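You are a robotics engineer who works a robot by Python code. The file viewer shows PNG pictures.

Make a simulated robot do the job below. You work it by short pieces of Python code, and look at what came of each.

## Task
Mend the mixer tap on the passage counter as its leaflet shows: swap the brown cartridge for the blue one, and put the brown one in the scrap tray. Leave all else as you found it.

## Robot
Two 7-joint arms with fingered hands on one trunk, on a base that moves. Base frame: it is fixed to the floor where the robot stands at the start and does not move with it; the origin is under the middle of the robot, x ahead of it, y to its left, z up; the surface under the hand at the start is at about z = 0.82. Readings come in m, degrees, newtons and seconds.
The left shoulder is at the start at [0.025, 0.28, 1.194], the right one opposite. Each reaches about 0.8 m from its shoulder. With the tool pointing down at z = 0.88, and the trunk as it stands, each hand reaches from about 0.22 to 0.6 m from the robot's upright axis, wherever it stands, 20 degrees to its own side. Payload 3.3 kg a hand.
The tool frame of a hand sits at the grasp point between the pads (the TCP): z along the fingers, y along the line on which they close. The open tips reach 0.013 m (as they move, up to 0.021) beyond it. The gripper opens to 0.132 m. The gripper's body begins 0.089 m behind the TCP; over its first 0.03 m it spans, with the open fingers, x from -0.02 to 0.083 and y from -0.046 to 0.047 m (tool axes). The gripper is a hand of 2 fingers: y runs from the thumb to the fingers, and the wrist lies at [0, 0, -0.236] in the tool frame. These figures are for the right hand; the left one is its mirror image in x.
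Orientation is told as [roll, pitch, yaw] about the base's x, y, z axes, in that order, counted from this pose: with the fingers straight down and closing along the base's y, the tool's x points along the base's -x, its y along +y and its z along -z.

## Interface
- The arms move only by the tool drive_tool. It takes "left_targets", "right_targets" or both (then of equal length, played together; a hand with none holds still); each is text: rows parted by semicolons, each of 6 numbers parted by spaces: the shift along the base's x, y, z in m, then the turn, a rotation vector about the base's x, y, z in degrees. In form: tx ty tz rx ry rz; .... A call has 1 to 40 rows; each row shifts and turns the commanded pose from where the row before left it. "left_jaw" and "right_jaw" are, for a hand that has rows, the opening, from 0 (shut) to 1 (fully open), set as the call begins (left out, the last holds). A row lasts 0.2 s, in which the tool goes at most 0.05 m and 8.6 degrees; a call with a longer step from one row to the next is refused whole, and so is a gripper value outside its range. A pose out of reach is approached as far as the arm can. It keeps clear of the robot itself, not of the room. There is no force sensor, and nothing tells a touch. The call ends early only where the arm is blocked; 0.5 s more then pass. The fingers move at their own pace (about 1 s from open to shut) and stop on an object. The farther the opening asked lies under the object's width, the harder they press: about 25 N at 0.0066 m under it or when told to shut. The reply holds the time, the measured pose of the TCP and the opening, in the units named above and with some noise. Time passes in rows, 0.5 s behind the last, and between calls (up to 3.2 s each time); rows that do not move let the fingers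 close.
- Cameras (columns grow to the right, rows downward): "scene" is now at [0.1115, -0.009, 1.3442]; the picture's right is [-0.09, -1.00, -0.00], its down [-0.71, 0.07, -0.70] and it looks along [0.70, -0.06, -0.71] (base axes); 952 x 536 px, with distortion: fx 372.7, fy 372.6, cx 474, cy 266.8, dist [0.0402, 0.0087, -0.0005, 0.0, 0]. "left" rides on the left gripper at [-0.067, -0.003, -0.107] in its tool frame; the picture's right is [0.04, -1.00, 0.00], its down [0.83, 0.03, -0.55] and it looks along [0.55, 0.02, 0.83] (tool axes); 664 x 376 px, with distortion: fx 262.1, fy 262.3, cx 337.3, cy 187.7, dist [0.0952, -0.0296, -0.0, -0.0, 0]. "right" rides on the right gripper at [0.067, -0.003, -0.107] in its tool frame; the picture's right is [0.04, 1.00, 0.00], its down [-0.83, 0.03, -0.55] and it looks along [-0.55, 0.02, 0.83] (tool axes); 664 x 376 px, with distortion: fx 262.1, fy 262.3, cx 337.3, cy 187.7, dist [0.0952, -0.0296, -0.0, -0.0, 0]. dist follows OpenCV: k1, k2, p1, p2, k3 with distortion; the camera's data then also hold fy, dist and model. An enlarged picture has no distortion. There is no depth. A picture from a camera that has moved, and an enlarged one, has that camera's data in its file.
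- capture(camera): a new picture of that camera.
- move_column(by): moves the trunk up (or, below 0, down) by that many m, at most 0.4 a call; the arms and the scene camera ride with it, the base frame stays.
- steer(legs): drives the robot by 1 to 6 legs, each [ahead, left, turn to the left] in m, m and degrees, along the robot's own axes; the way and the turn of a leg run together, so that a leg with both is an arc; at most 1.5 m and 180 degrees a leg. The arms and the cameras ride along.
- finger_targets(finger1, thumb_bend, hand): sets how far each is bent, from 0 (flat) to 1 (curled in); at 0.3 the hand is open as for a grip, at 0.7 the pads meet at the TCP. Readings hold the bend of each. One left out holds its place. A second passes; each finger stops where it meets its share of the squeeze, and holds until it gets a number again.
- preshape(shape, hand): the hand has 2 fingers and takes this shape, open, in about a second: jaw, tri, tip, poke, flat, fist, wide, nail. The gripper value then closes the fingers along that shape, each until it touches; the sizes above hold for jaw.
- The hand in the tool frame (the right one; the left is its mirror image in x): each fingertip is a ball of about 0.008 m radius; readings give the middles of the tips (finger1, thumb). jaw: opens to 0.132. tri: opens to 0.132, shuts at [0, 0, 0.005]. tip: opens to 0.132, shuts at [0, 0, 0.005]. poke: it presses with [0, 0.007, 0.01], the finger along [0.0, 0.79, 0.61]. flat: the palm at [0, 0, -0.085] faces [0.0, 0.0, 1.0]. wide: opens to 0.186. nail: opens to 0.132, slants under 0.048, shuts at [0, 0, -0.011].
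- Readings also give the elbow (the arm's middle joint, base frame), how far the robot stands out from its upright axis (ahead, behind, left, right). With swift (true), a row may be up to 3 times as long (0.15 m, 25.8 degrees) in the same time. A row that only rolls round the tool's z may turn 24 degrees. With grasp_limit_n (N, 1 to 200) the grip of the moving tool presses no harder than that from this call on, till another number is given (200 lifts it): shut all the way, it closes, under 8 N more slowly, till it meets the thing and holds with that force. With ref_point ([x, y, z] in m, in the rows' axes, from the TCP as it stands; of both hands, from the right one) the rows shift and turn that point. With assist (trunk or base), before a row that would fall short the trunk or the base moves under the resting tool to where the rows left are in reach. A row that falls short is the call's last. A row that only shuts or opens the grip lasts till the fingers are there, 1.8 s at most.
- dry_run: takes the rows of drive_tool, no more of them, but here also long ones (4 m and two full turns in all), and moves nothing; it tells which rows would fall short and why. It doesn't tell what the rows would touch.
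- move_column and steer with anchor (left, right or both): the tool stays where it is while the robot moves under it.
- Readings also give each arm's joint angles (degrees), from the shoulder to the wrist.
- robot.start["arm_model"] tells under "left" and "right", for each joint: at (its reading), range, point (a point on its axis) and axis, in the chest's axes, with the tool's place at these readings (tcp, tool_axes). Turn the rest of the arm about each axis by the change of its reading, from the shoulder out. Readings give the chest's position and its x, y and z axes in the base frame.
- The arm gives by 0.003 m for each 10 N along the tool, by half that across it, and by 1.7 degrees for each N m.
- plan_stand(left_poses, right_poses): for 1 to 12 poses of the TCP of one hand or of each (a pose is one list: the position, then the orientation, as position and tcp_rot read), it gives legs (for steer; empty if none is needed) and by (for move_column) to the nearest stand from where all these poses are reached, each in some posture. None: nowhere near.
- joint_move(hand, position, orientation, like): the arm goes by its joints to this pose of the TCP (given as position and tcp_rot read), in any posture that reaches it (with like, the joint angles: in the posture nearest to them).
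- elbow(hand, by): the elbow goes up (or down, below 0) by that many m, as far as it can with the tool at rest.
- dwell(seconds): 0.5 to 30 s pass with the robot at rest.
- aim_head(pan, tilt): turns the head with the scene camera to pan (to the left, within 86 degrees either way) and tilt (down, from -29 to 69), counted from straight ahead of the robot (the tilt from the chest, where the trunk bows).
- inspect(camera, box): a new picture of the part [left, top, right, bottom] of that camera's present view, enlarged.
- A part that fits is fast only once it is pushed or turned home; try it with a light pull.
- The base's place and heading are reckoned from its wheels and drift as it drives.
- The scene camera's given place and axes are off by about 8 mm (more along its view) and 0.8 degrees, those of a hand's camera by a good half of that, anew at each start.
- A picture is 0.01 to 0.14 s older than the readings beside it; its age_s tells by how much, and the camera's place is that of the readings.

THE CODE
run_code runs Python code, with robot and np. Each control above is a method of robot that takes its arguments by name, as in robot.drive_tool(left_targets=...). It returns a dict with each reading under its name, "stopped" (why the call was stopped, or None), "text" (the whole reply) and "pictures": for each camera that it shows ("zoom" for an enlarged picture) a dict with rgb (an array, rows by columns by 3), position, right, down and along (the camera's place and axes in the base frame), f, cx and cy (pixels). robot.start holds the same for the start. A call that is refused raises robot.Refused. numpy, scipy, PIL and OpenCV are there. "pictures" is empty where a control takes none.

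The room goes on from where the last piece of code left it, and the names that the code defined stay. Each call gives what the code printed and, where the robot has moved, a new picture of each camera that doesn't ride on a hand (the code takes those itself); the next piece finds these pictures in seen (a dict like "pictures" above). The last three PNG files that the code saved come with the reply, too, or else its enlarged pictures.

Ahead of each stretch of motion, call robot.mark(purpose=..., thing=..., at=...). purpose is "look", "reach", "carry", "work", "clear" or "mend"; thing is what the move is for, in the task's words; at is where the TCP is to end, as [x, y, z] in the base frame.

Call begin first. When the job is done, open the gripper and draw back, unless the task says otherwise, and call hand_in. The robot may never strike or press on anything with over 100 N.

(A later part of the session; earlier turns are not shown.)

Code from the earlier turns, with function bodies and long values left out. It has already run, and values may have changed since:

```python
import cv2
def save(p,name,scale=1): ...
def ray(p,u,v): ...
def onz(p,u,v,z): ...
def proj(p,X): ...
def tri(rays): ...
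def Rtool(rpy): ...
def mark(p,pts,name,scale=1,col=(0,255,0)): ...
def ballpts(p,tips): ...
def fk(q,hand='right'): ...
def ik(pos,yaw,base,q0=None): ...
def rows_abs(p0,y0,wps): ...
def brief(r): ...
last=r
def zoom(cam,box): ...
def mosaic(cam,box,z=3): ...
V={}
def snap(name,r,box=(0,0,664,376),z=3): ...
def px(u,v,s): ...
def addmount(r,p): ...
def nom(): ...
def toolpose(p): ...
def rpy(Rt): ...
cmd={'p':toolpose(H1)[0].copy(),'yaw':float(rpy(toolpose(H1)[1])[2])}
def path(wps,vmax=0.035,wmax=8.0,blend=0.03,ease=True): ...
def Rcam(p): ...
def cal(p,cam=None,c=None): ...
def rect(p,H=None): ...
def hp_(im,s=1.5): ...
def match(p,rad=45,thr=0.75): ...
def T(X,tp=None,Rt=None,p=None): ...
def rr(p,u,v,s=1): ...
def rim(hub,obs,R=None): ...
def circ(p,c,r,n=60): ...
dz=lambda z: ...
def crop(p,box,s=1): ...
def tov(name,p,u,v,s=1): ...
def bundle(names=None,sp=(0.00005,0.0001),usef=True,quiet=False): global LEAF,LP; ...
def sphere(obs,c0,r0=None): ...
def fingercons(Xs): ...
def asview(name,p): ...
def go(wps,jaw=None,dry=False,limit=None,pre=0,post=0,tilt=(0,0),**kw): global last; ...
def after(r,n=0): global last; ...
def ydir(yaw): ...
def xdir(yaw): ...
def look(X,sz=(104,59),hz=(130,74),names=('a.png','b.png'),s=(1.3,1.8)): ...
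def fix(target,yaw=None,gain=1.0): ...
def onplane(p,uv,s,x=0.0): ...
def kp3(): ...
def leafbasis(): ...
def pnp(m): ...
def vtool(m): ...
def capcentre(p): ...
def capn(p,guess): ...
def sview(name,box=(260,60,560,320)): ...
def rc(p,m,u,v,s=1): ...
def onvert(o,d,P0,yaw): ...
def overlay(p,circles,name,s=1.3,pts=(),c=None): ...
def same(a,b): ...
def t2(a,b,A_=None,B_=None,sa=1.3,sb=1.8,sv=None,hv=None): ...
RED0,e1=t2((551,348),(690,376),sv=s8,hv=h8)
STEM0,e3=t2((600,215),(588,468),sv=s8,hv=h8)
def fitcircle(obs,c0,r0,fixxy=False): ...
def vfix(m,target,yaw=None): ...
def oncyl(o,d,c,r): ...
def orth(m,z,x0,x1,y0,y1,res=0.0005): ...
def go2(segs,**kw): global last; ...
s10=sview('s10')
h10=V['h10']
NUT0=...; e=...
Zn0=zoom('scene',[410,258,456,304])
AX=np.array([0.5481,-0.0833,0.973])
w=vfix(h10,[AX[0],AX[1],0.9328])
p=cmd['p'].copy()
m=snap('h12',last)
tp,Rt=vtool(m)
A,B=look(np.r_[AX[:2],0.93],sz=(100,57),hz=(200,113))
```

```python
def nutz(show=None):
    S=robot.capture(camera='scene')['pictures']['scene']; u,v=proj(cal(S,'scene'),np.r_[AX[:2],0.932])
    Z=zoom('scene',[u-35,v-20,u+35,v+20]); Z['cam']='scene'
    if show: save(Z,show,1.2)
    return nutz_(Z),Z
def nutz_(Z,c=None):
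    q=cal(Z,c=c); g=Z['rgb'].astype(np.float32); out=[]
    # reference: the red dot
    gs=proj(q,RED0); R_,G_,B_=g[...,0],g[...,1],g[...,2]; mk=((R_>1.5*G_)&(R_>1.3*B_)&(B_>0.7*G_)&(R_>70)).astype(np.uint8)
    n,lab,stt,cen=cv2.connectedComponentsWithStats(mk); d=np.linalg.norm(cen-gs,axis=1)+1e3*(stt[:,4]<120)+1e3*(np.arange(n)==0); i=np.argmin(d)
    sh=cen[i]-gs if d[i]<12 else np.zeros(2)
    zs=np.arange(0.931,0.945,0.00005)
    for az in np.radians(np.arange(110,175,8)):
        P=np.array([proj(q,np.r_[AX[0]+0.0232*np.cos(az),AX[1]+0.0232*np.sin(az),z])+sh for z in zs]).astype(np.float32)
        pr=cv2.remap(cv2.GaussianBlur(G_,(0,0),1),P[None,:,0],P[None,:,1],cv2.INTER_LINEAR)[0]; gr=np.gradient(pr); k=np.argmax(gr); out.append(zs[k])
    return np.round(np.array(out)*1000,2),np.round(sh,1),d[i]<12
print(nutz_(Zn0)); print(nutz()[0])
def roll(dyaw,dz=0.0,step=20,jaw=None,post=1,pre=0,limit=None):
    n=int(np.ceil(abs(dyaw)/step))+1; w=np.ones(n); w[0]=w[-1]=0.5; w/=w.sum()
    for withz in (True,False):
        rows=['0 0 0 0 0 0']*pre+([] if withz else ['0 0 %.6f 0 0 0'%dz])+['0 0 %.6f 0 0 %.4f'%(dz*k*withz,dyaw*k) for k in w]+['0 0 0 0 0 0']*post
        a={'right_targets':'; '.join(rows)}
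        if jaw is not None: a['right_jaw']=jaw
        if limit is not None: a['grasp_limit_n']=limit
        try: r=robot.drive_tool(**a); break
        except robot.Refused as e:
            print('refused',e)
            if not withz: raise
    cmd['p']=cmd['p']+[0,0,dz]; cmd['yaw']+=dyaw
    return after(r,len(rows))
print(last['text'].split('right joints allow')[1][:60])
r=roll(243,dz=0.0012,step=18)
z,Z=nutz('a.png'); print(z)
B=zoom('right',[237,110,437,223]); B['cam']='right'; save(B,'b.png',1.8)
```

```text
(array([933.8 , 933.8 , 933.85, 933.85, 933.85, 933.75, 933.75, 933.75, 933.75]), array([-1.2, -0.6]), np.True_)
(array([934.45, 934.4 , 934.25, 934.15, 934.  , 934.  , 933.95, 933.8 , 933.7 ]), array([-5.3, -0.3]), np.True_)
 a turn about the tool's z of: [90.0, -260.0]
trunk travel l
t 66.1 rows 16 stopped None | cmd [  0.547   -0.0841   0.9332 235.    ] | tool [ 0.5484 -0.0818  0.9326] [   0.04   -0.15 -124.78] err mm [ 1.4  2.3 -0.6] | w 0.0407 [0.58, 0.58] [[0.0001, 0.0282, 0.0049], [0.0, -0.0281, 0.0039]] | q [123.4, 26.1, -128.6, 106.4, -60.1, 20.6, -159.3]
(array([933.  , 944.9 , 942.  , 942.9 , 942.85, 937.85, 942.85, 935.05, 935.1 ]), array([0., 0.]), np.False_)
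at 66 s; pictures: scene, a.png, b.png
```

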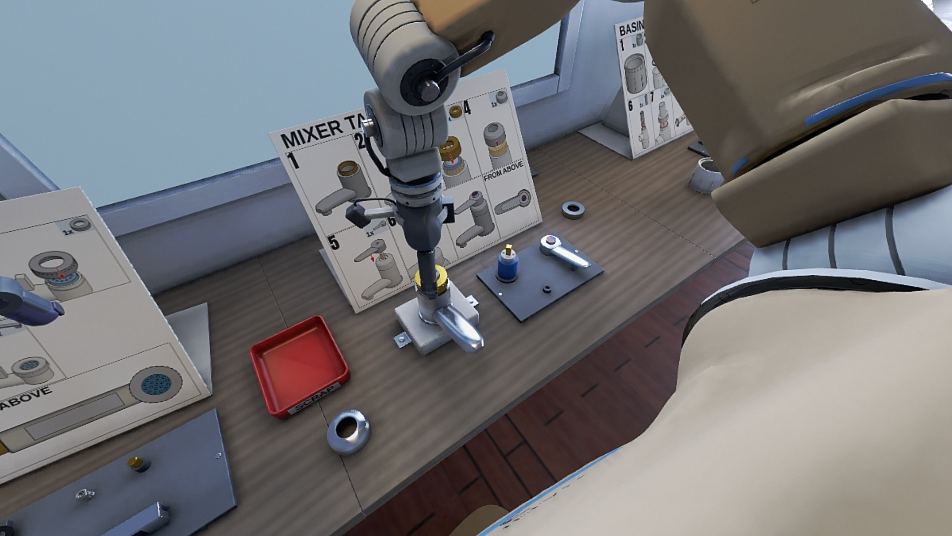

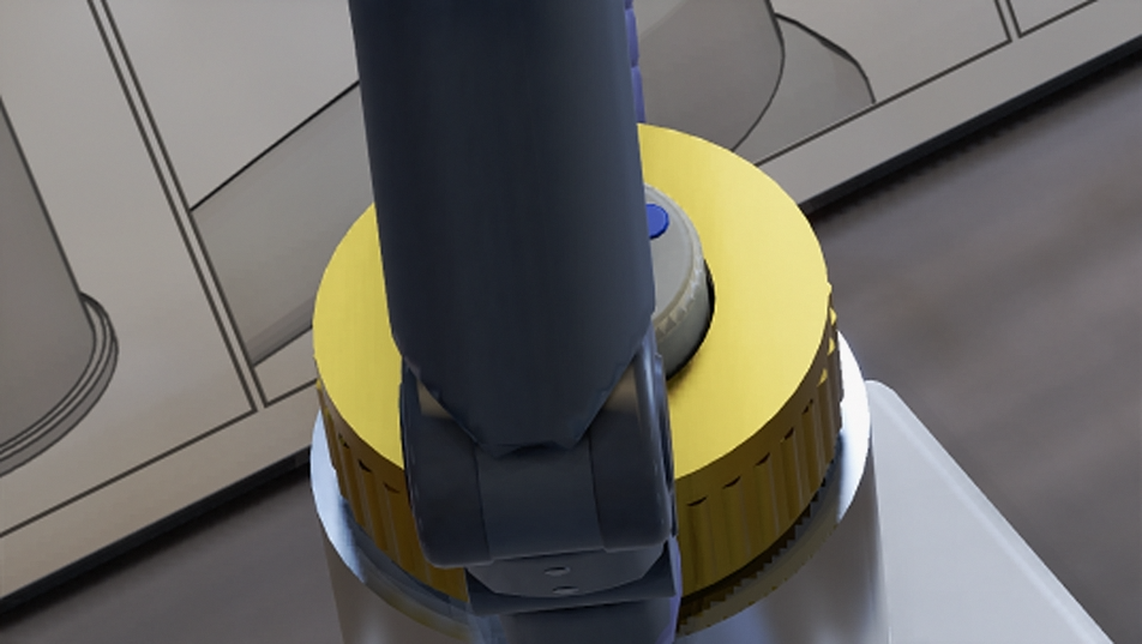

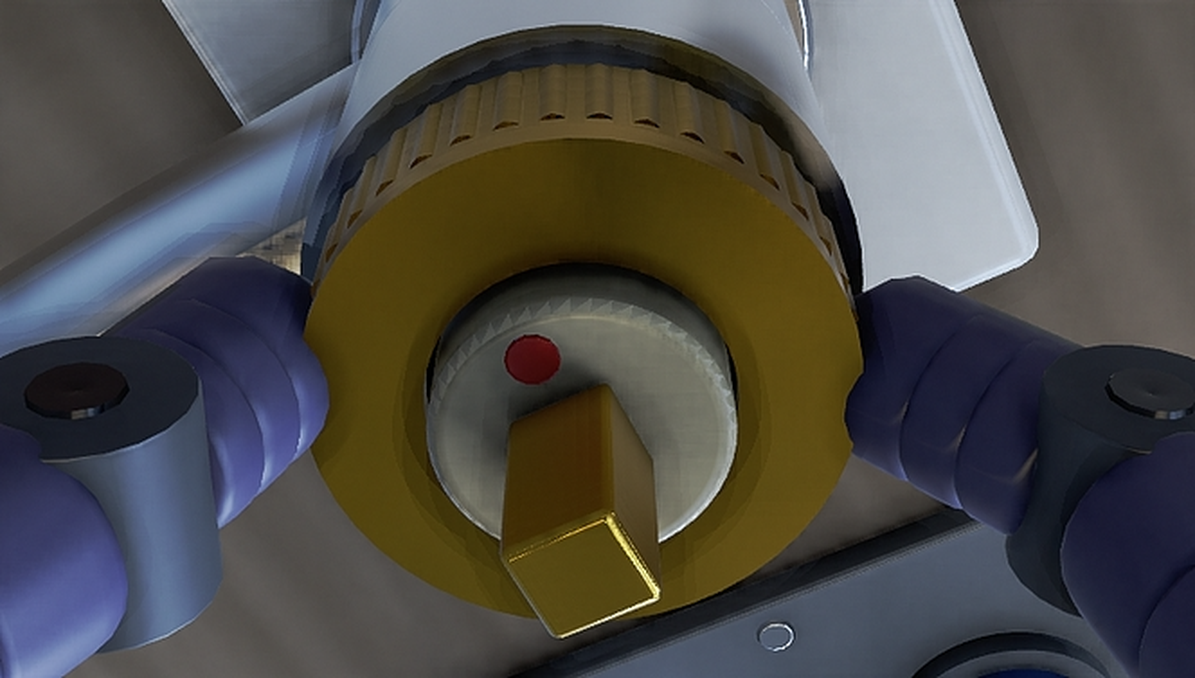

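```python
Bq=B
p=cmd['p']+[0,0,0.0025]
r=go([(*p,cmd['yaw'])],vmax=0.0025,post=1)
z,Z=nutz('a.png'); print(z)
B=zoom('right',[237,110,437,223]); B['cam']='right'; save(B,'b.png',1.8)
```

```text
t 66.9 rows 4 stopped None | cmd [  0.547   -0.0841   0.9357 235.    ] | tool [ 0.5474 -0.0839  0.9341] [   0.09   -0.09 -125.05] err mm [ 0.4  0.2 -1.6] | w 0.0407 [0.58, 0.58] [[0.0001, 0.0282, 0.0049], [0.0, -0.0281, 0.0039]] | q [123.5, 26.2, -128.6, 106.5, -60.2, 20.7, -159.1]
(array([938.95, 937.3 , 944.3 , 943.55, 944.8 , 939.2 , 935.5 , 940.2 , 935.3 ]), array([0., 0.]), np.False_)
at 67 s; pictures: scene, a.png, b.png
```

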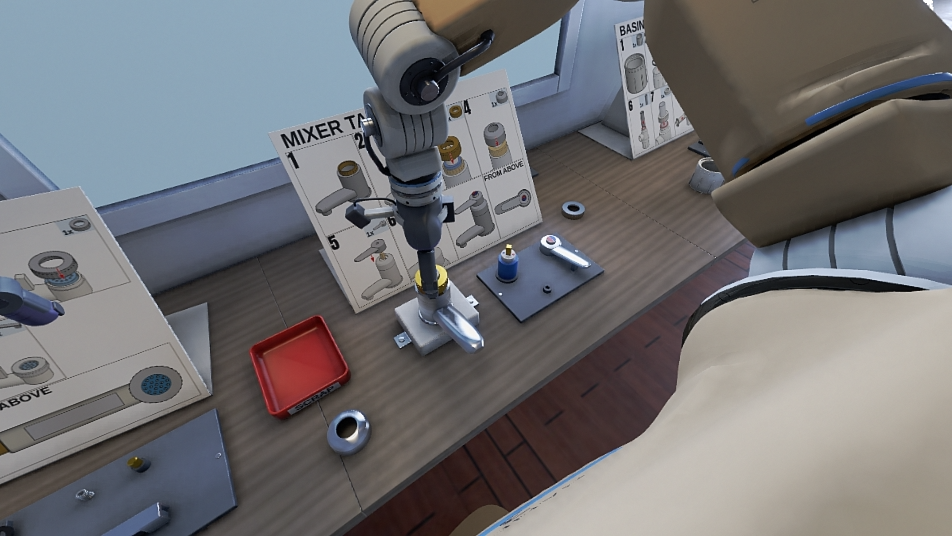

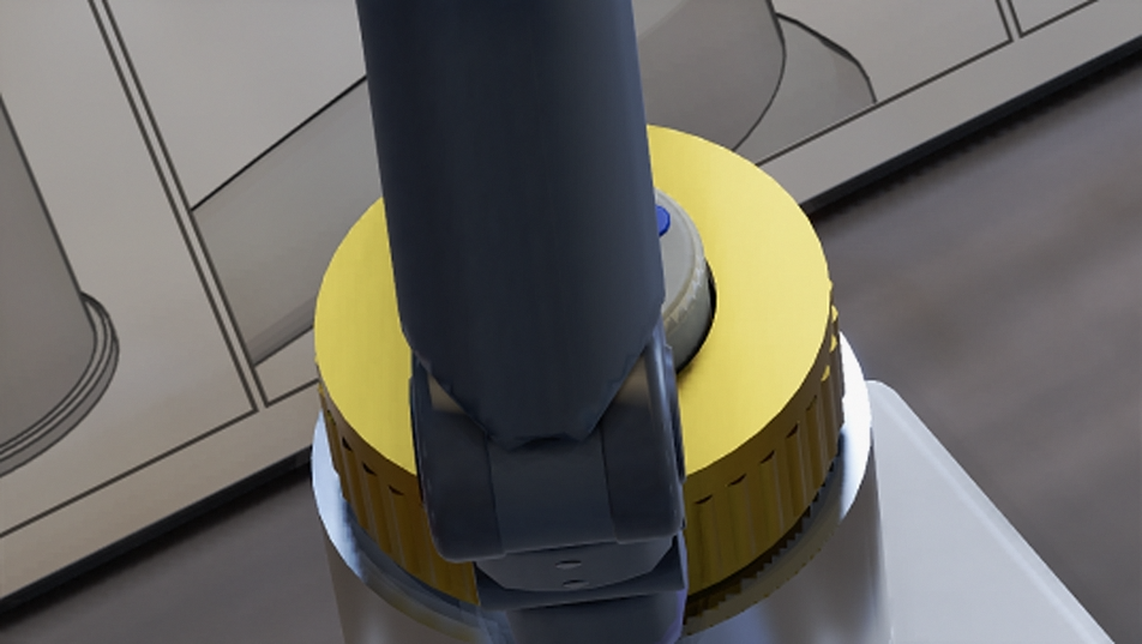

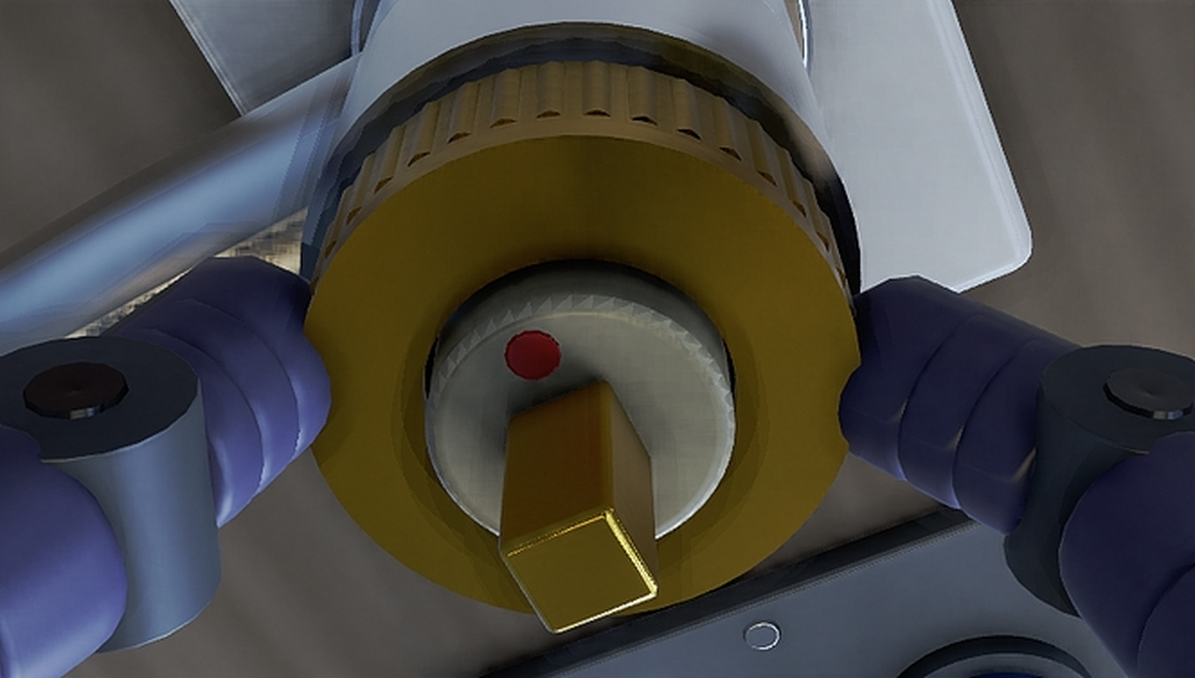

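```python
TURNED=323
r=roll(-323,dz=0.9328-cmd['p'][2],step=23,jaw=0.46,pre=2,post=0)
r=go([(*cmd['p'],cmd['yaw'])],jaw=0.0,limit=25,post=3)
r=roll(120,dz=0.0025,step=18); TURNED+=120
z,Z=nutz('a.png'); print(z)
B=zoom('right',[237,110,437,223]); B['cam']='right'; save(B,'b.png',1.8)
```

```text
t 71.7 rows 18 stopped None | cmd [  0.547   -0.0841   0.9328 -88.    ] | tool [ 0.5493 -0.0831  0.9329] [ -0.07  -0.24 -88.03] err mm [2.4 1.  0.1] | w 0.0604 [0.52, 0.52] [[0.0003, 0.038, 0.0046], [0.0, -0.0388, 0.0051]] | q [115.7, 29.8, -116.1, 104.5, -71.8, 16.7, 160.4]
t 73.7 rows 4 stopped None | cmd [  0.547   -0.0841   0.9328 -88.    ] | tool [ 0.5481 -0.0824  0.9334] [ -0.1   -0.18 -87.89] err mm [1.2 1.7 0.6] | w 0.0411 [0.58, 0.57] [[-0.0006, 0.0273, 0.0049], [-0.0001, -0.0294, 0.0047]] | q [115.7, 29.8, -116.1, 104.6, -71.8, 16.6, 160.3]
t 75.7 rows 9 stopped None | cmd [ 0.547  -0.0841  0.9353 32.    ] | tool [ 0.5487 -0.0836  0.9337] [-0.06 -0.2  32.33] err mm [ 1.7  0.5 -1.6] | w 0.0408 [0.58, 0.57] [[-0.0006, 0.0273, 0.0049], [0.0003, -0.0279, 0.0041]] | q [121.9, 27.6, -125.9, 106.3, -62.6, 19.6, 42.6]
(array([944.5 , 939.85, 937.35, 935.5 , 935.45, 935.45, 935.3 , 935.25, 935.15]), array([-1.7, -1.2]), np.True_)
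at 76 s; pictures: scene, a.png, b.png
```

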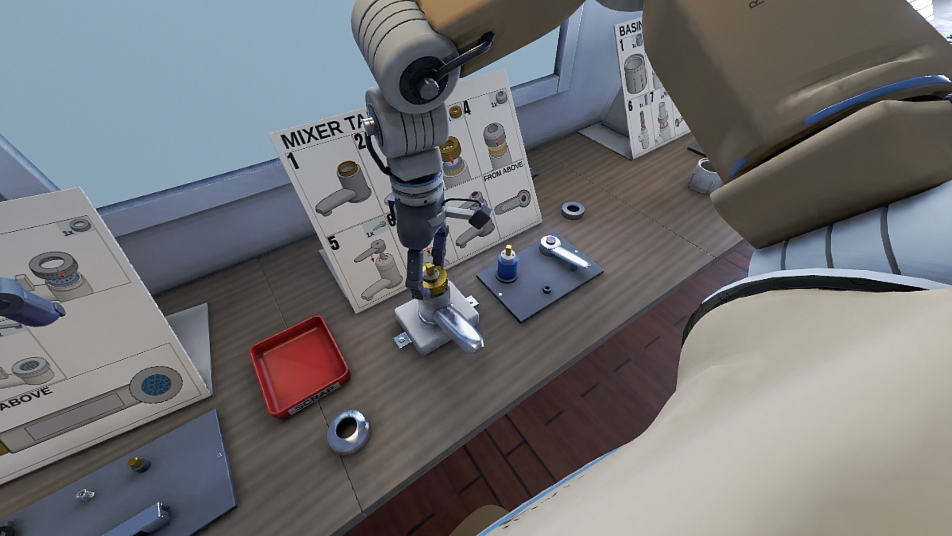

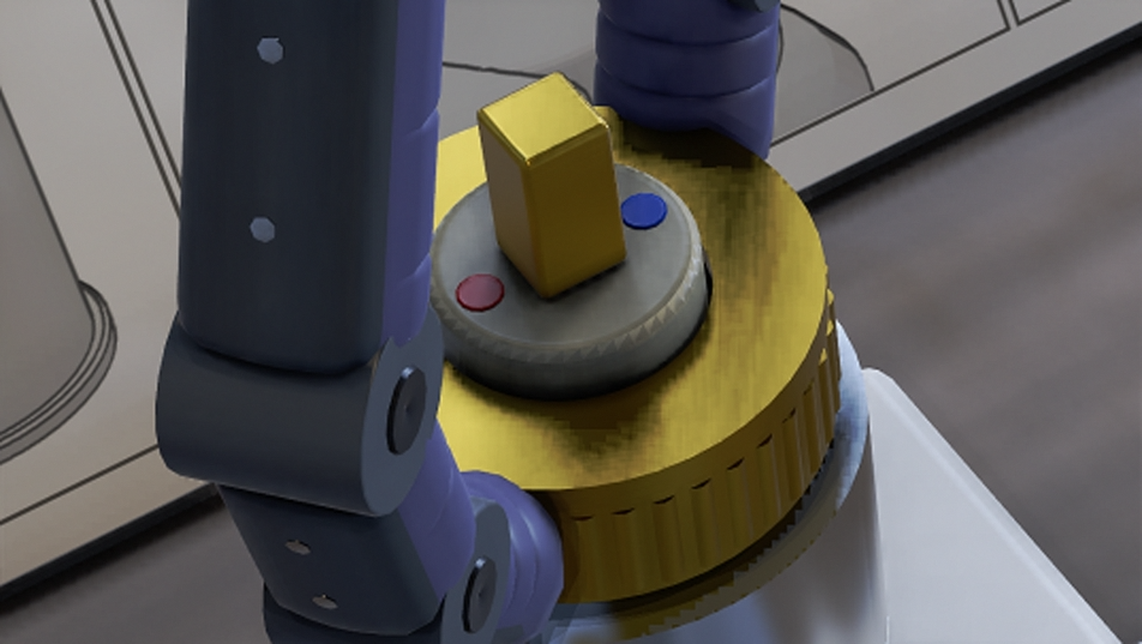

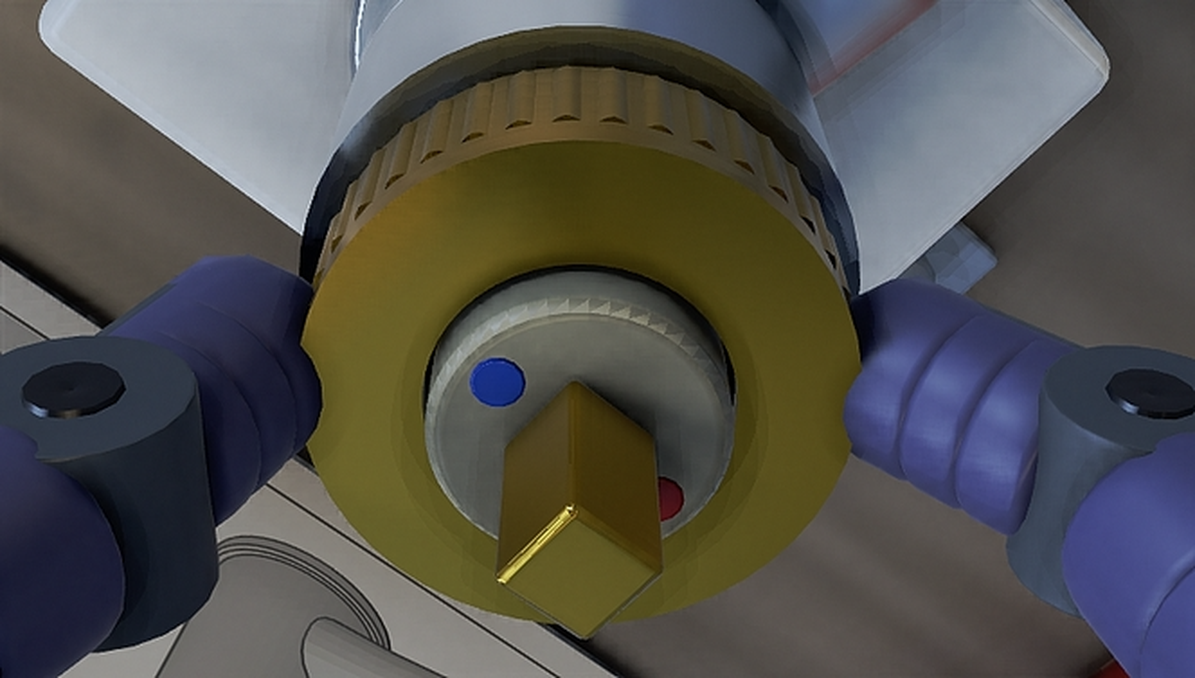

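```python
r=roll(140,dz=0.0008,step=18); TURNED+=140
z,Z=nutz('a.png'); print(TURNED,z)
B=zoom('right',[237,110,437,223]); B['cam']='right'; save(B,'b.png',1.8)
```

```text
t 77.9 rows 10 stopped None | cmd [  0.547   -0.0841   0.9361 172.    ] | tool [ 0.5495 -0.0827  0.9341] [  0.2   -0.16 172.27] err mm [ 2.5  1.4 -2. ] | w 0.0408 [0.58, 0.58] [[-0.0006, 0.0273, 0.0049], [0.0003, -0.0279, 0.0041]] | q [123.0, 26.1, -128.3, 106.0, -60.5, 20.7, -96.7]
583 (array([936.8 , 936.6 , 936.5 , 936.35, 936.15, 936.1 , 935.95, 935.8 , 935.65]), array([-8.2, -1. ]), np.True_)
at 78 s; pictures: scene, a.png, b.png
```

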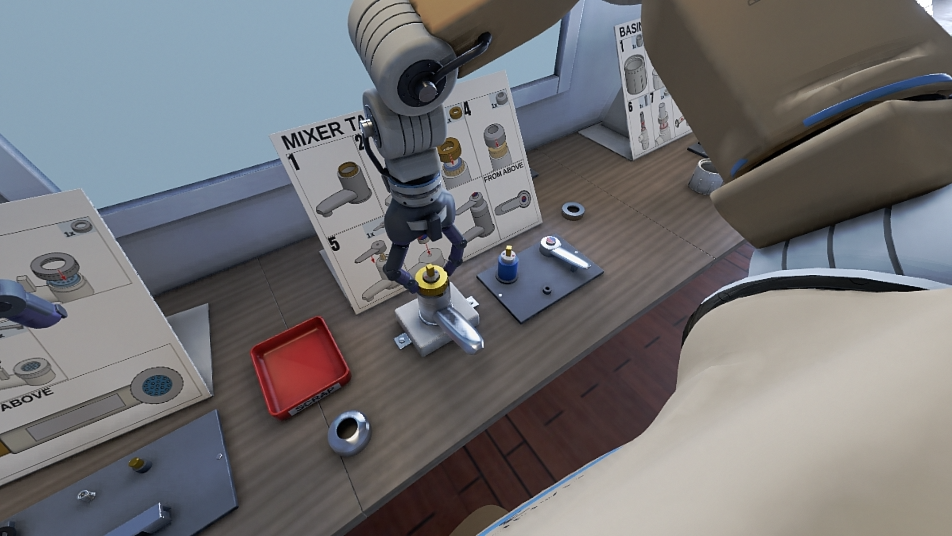

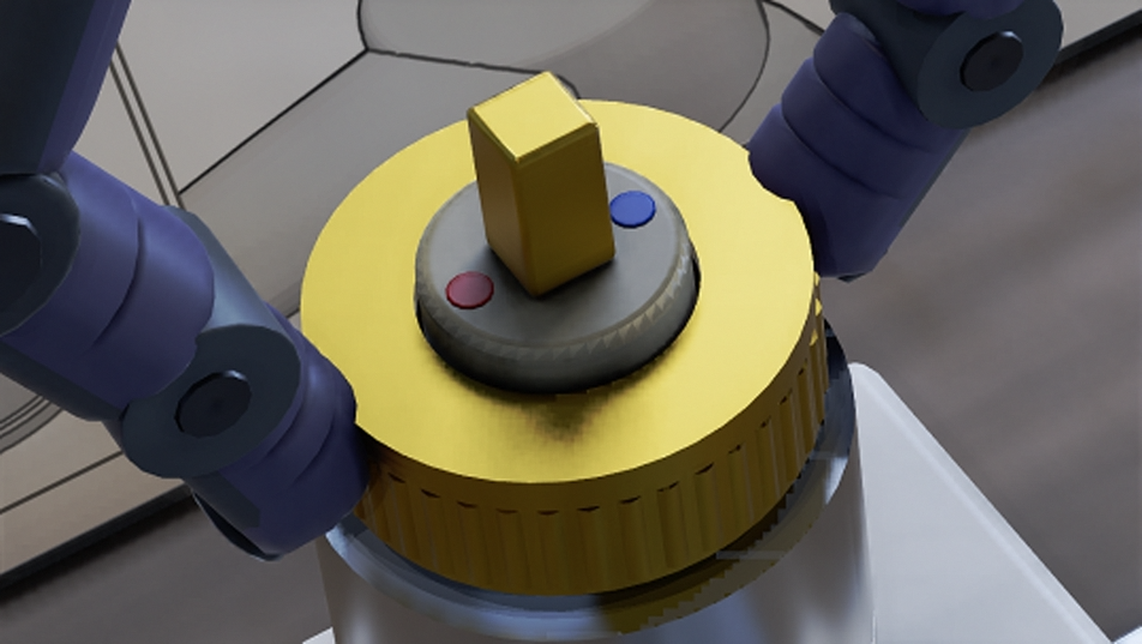

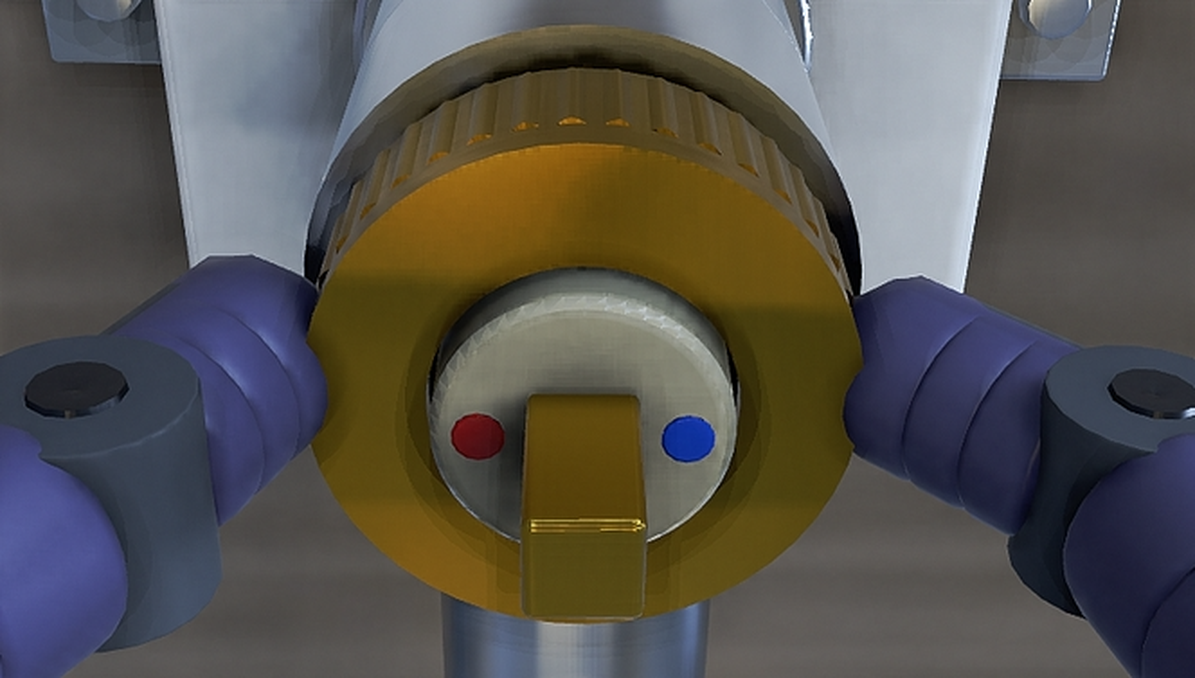

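```python
r=roll(66,dz=0.0005,step=18); TURNED+=66
z,Z=nutz('a.png'); print(TURNED,z)
B=zoom('right',[237,110,437,223]); B['cam']='right'; save(B,'b.png',1.8)
```

```text
t 79.4 rows 6 stopped None | cmd [  0.547   -0.0841   0.9366 238.    ] | tool [ 0.5489 -0.0825  0.9346] [  -0.03   -0.32 -121.71] err mm [ 2.   1.6 -2. ] | w 0.0405 [0.58, 0.58] [[-0.0006, 0.0273, 0.0049], [0.0003, -0.0279, 0.0041]] | q [125.2, 24.8, -131.2, 106.5, -57.6, 22.0, -161.6]
649 (array([936.65, 940.95, 936.15, 944.95, 944.95, 944.7 , 937.85, 932.3 , 936.6 ]), array([0., 0.]), np.False_)
at 79 s; pictures: scene, a.png, b.png
```

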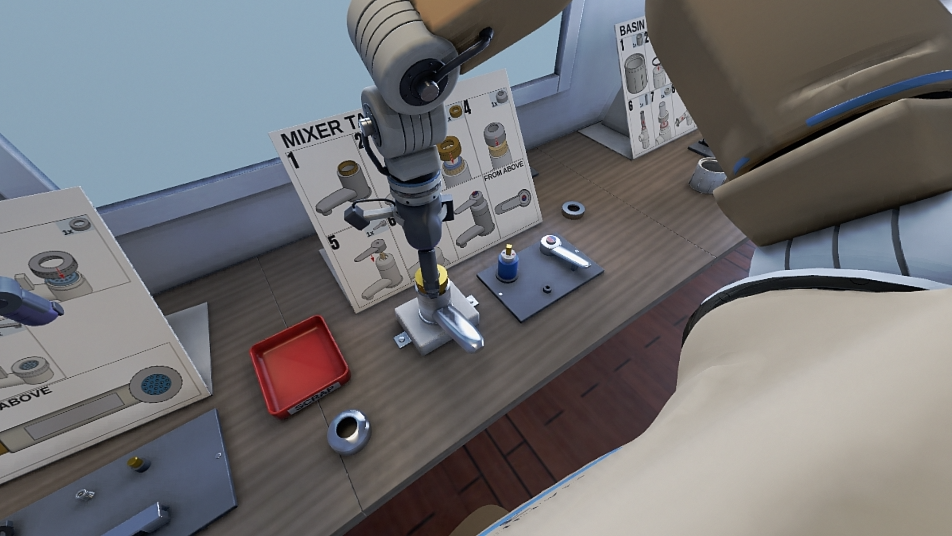

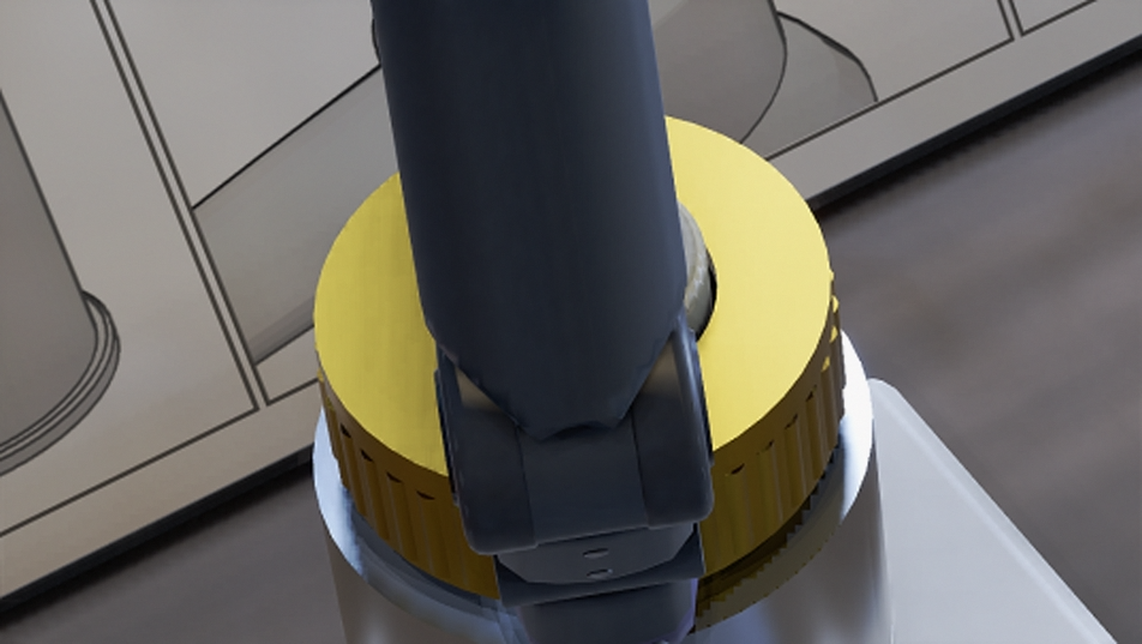

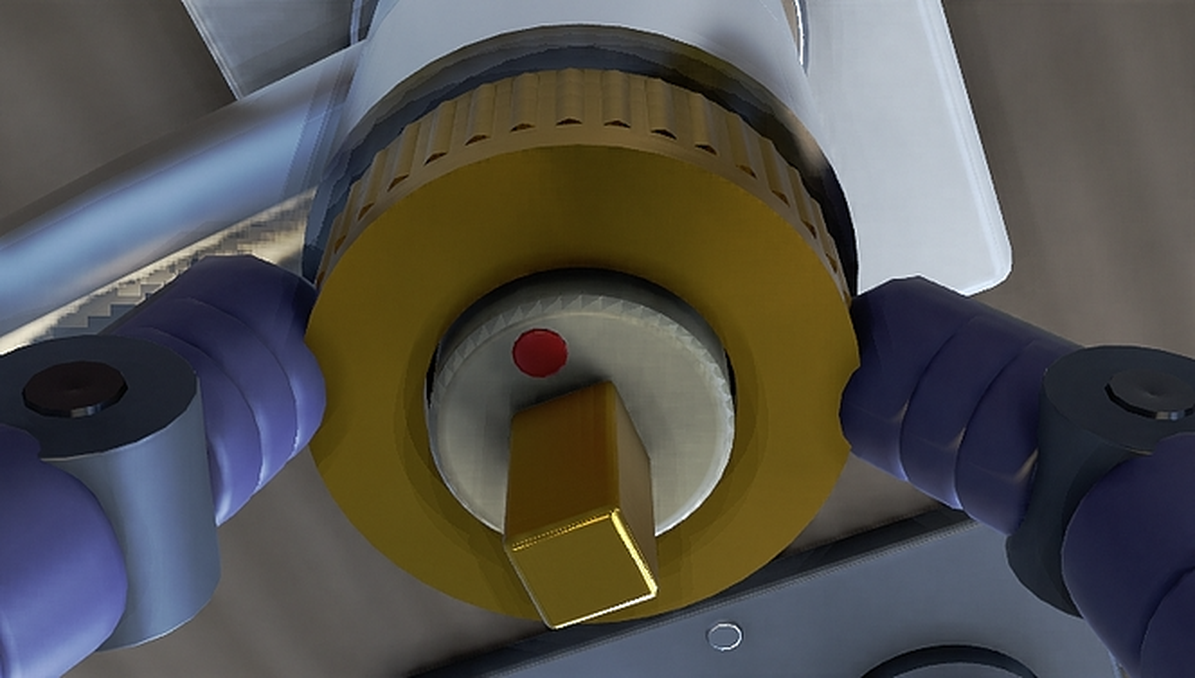

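```python
r=roll(-326,dz=0.9342-cmd['p'][2],step=23,jaw=0.46,pre=2,post=0)
r=go([(*cmd['p'],cmd['yaw'])],jaw=0.0,limit=25,post=3)
r=roll(100,dz=0.0027,step=18); TURNED+=100
z,Z=nutz('a.png'); print(TURNED,z)
B=zoom('right',[237,110,437,223]); B['cam']='right'; save(B,'b.png',1.8)
```

```text
t 84.1 rows 18 stopped None | cmd [  0.547   -0.0841   0.9342 -88.    ] | tool [ 0.5486 -0.0842  0.935 ] [  0.23  -0.15 -87.97] err mm [ 1.6 -0.   0.8] | w 0.0606 [0.52, 0.52] [[-0.0002, 0.0384, 0.005], [0.0, -0.0389, 0.0044]] | q [115.3, 30.1, -114.6, 104.7, -73.3, 16.1, 160.4]
t 85.8 rows 4 stopped None | cmd [  0.547   -0.0841   0.9342 -88.    ] | tool [ 0.5476 -0.0843  0.9351] [  0.32  -0.36 -87.73] err mm [ 0.6 -0.2  0.9] | w 0.0406 [0.58, 0.58] [[0.0003, 0.0281, 0.0044], [0.0006, -0.0282, 0.0039]] | q [115.2, 30.3, -114.6, 105.0, -73.2, 16.0, 160.3]
t 87.8 rows 8 stopped None | cmd [ 0.547  -0.0841  0.9369 12.    ] | tool [ 0.5487 -0.0835  0.9359] [ 0.08 -0.1  12.55] err mm [ 1.8  0.6 -1. ] | w 0.0407 [0.58, 0.58] [[0.0003, 0.0281, 0.0044], [0.0006, -0.0282, 0.0039]] | q [121.3, 27.7, -124.8, 106.2, -63.8, 19.5, 62.3]
749 (array([939.3 , 937.05, 936.85, 936.85, 936.7 , 936.65, 936.65, 936.45, 936.35]), array([-6.8, -0.8]), np.True_)
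at 88 s; pictures: scene, a.png, b.png
```

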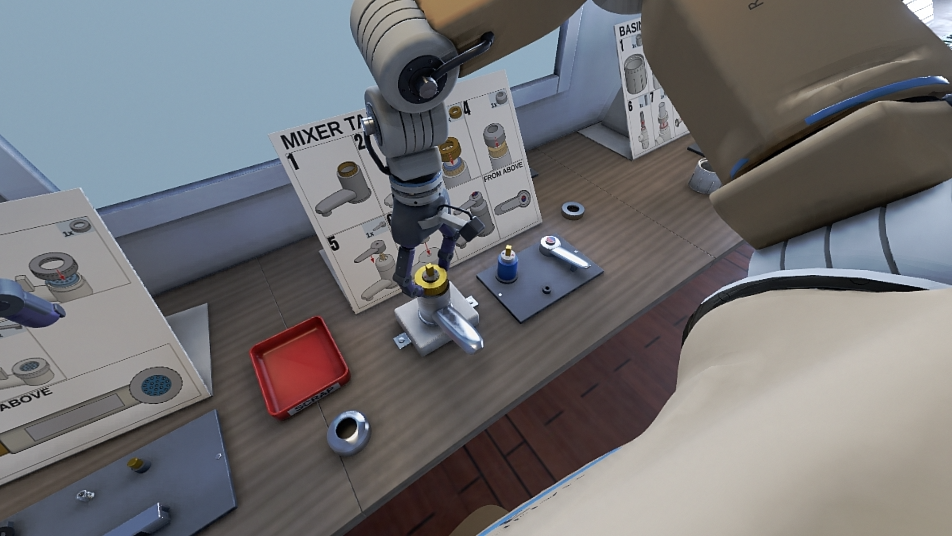

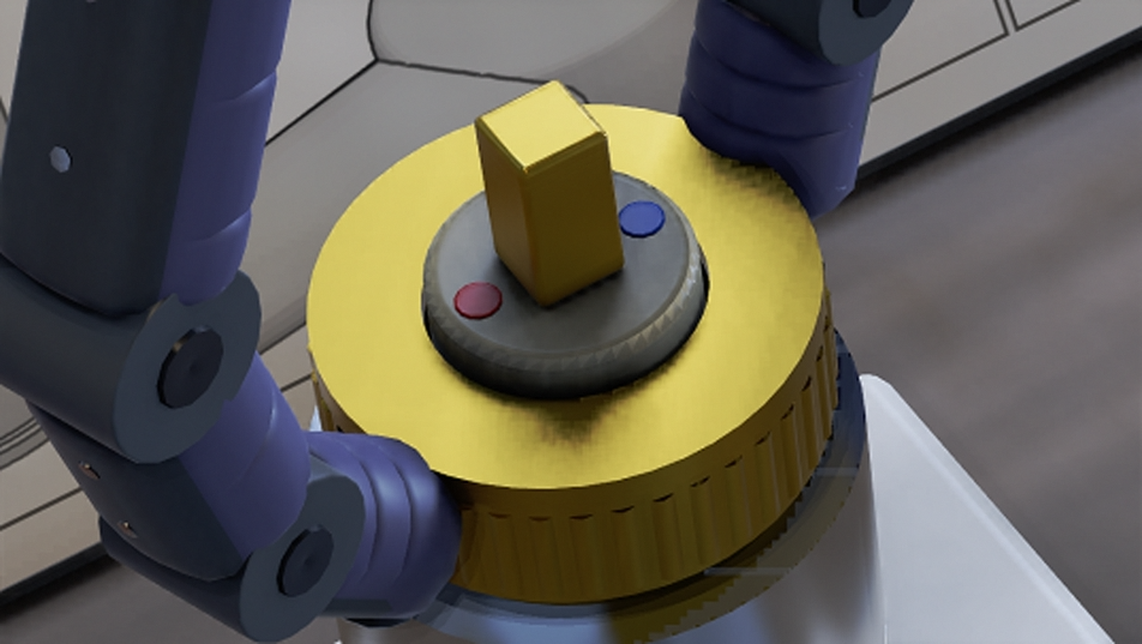

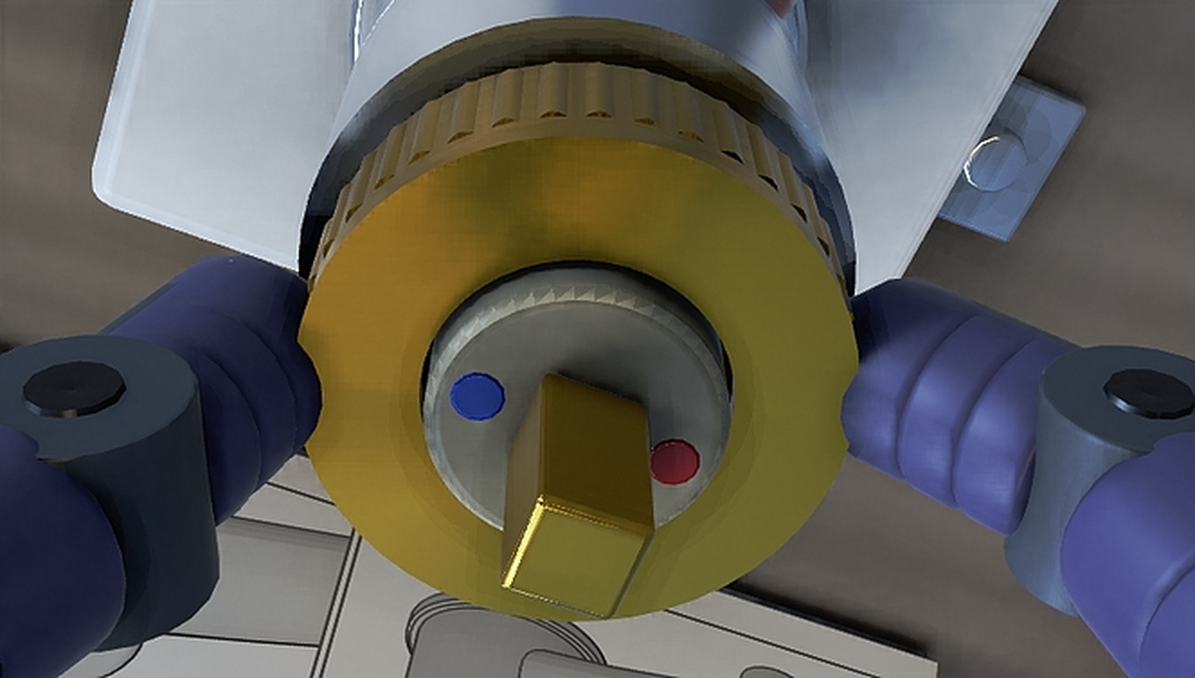

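```python
r=roll(165,dz=0.001,step=20); TURNED+=165
z,Z=nutz('a.png'); print(TURNED,z)
B=zoom('right',[237,110,437,223]); B['cam']='right'; save(B,'b.png',1.8)
```

```text
t 90.1 rows 11 stopped None | cmd [  0.547   -0.0841   0.9379 177.    ] | tool [ 0.548  -0.083   0.9355] [  0.28  -0.28 177.31] err mm [ 1.   1.1 -2.4] | w 0.0407 [0.58, 0.58] [[0.0003, 0.0281, 0.0044], [0.0006, -0.0282, 0.0039]] | q [122.9, 26.3, -127.1, 105.9, -61.9, 21.0, -102.1]
914 (array([937.95, 937.85, 937.85, 937.65, 937.55, 937.45, 937.45, 937.3 , 937.15]), array([-5.3,  0.4]), np.True_)
at 90 s; pictures: scene, a.png, b.png
```

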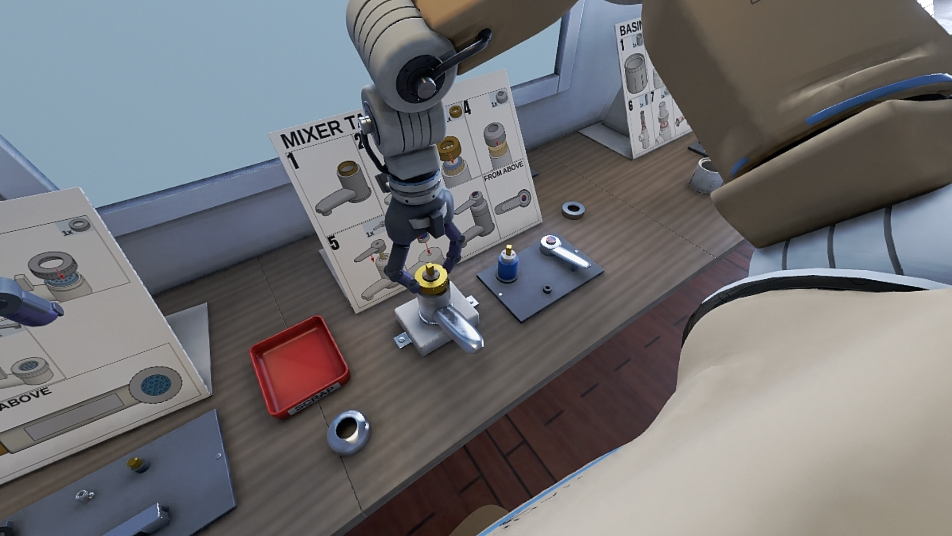

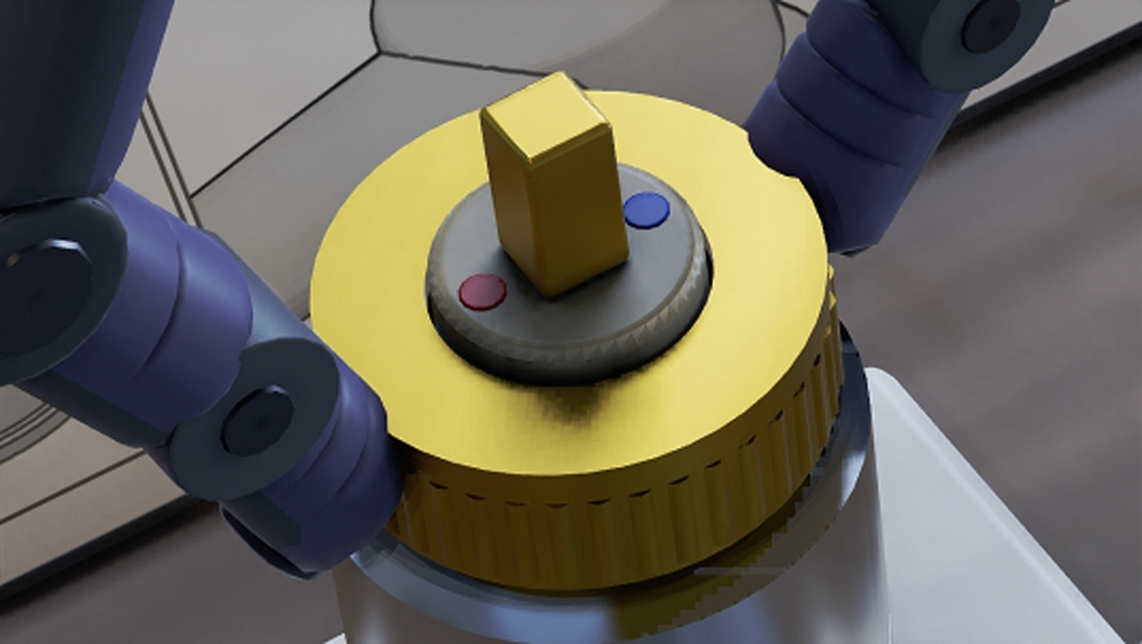

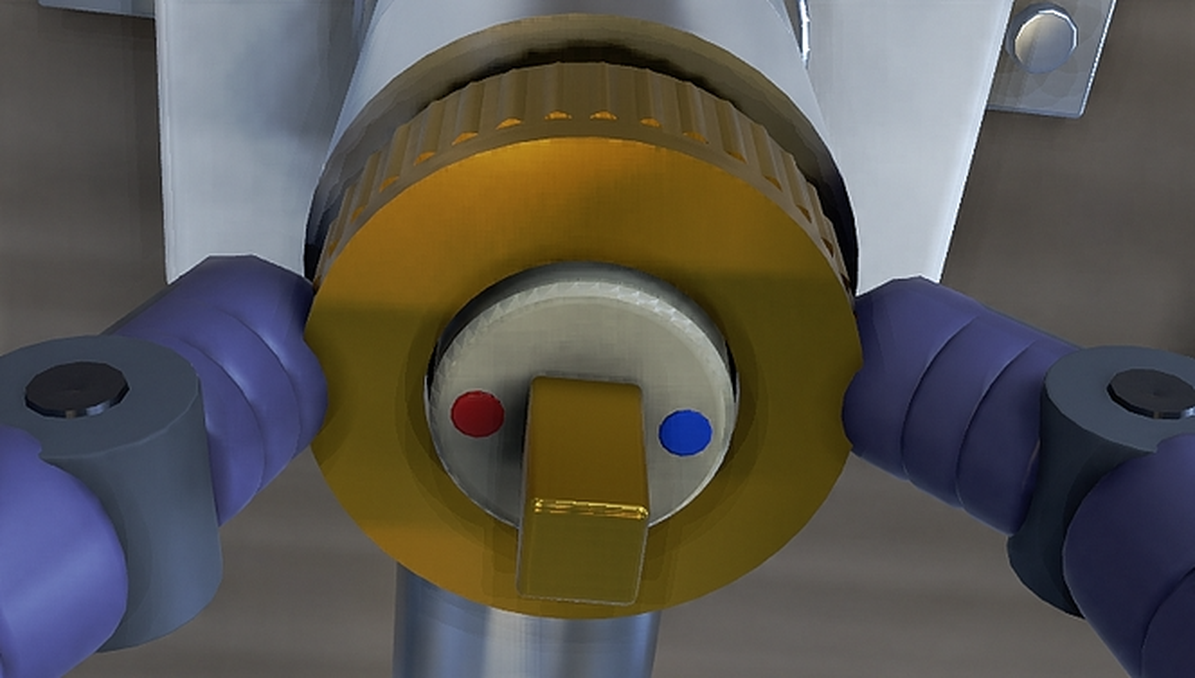

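```python
r=roll(61,dz=0.0003,step=20); TURNED+=61
ez=last['tp'][2]-cmd['p'][2]; print(ez,last['right_position'][2]-cmd['p'][2])
B=zoom('right',[237,110,437,223]); B['cam']='right'; save(B,'c.png',1.8)
if (ez+last['right_position'][2]-cmd['p'][2])/2<-0.0008:
    r=roll(-326,dz=0.9356-cmd['p'][2],step=23,jaw=0.46,pre=2,post=0)
    r=go([(*cmd['p'],cmd['yaw'])],jaw=0.0,limit=25,post=3)
    r=roll(115,dz=0.0028,step=20); TURNED+=115
z,Z=nutz('a.png'); print(TURNED,z)
B=zoom('right',[237,110,437,223]); B['cam']='right'; save(B,'b.png',1.8)
```

```text
t 91.5 rows 6 stopped None | cmd [  0.547   -0.0841   0.9382 238.    ] | tool [ 0.5484 -0.0838  0.9351] [   0.1    -0.11 -121.58] err mm [ 1.4  0.3 -3.1] | w 0.0406 [0.58, 0.58] [[0.0003, 0.0281, 0.0044], [0.0006, -0.0282, 0.0039]] | q [124.0, 26.0, -129.1, 106.5, -59.7, 21.1, -162.4]
-0.0030869294379669565 -0.0016000000000000458
t 96.3 rows 18 stopped None | cmd [  0.547   -0.0841   0.9356 -88.    ] | tool [ 0.548  -0.0839  0.9357] [  0.12  -0.17 -87.95] err mm [1.1 0.2 0.1] | w 0.0609 [0.52, 0.51] [[0.0004, 0.0382, 0.0053], [-0.0001, -0.0393, 0.0056]] | q [115.6, 30.2, -115.0, 104.8, -72.9, 16.5, 160.3]
t 98.1 rows 4 stopped None | cmd [  0.547   -0.0841   0.9356 -88.    ] | tool [ 0.5477 -0.0836  0.9351] [ -0.    -0.08 -87.66] err mm [ 0.8  0.5 -0.5] | w 0.0408 [0.58, 0.57] [[-0.0002, 0.0279, 0.0056], [0.0006, -0.0277, 0.004]] | q [115.5, 30.2, -115.0, 104.7, -72.8, 16.4, 159.9]
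t 100.2 rows 8 stopped None | cmd [ 0.547  -0.0841  0.9384 27.    ] | tool [ 0.5486 -0.0832  0.9392] [ 0.22 -0.02 27.63] err mm [1.6 0.9 0.8] | w 0.0408 [0.58, 0.57] [[-0.0002, 0.0279, 0.0056], [0.0006, -0.0277, 0.004]] | q [121.9, 27.8, -124.7, 105.8, -63.9, 20.5, 46.8]
1090 (array([941.  , 942.  , 941.05, 941.  , 941.05, 941.15, 941.3 , 941.3 , 941.25]), array([-6.2, -0.5]), np.True_)
at 100 s; pictures: scene, c.png, a.png, b.png
```

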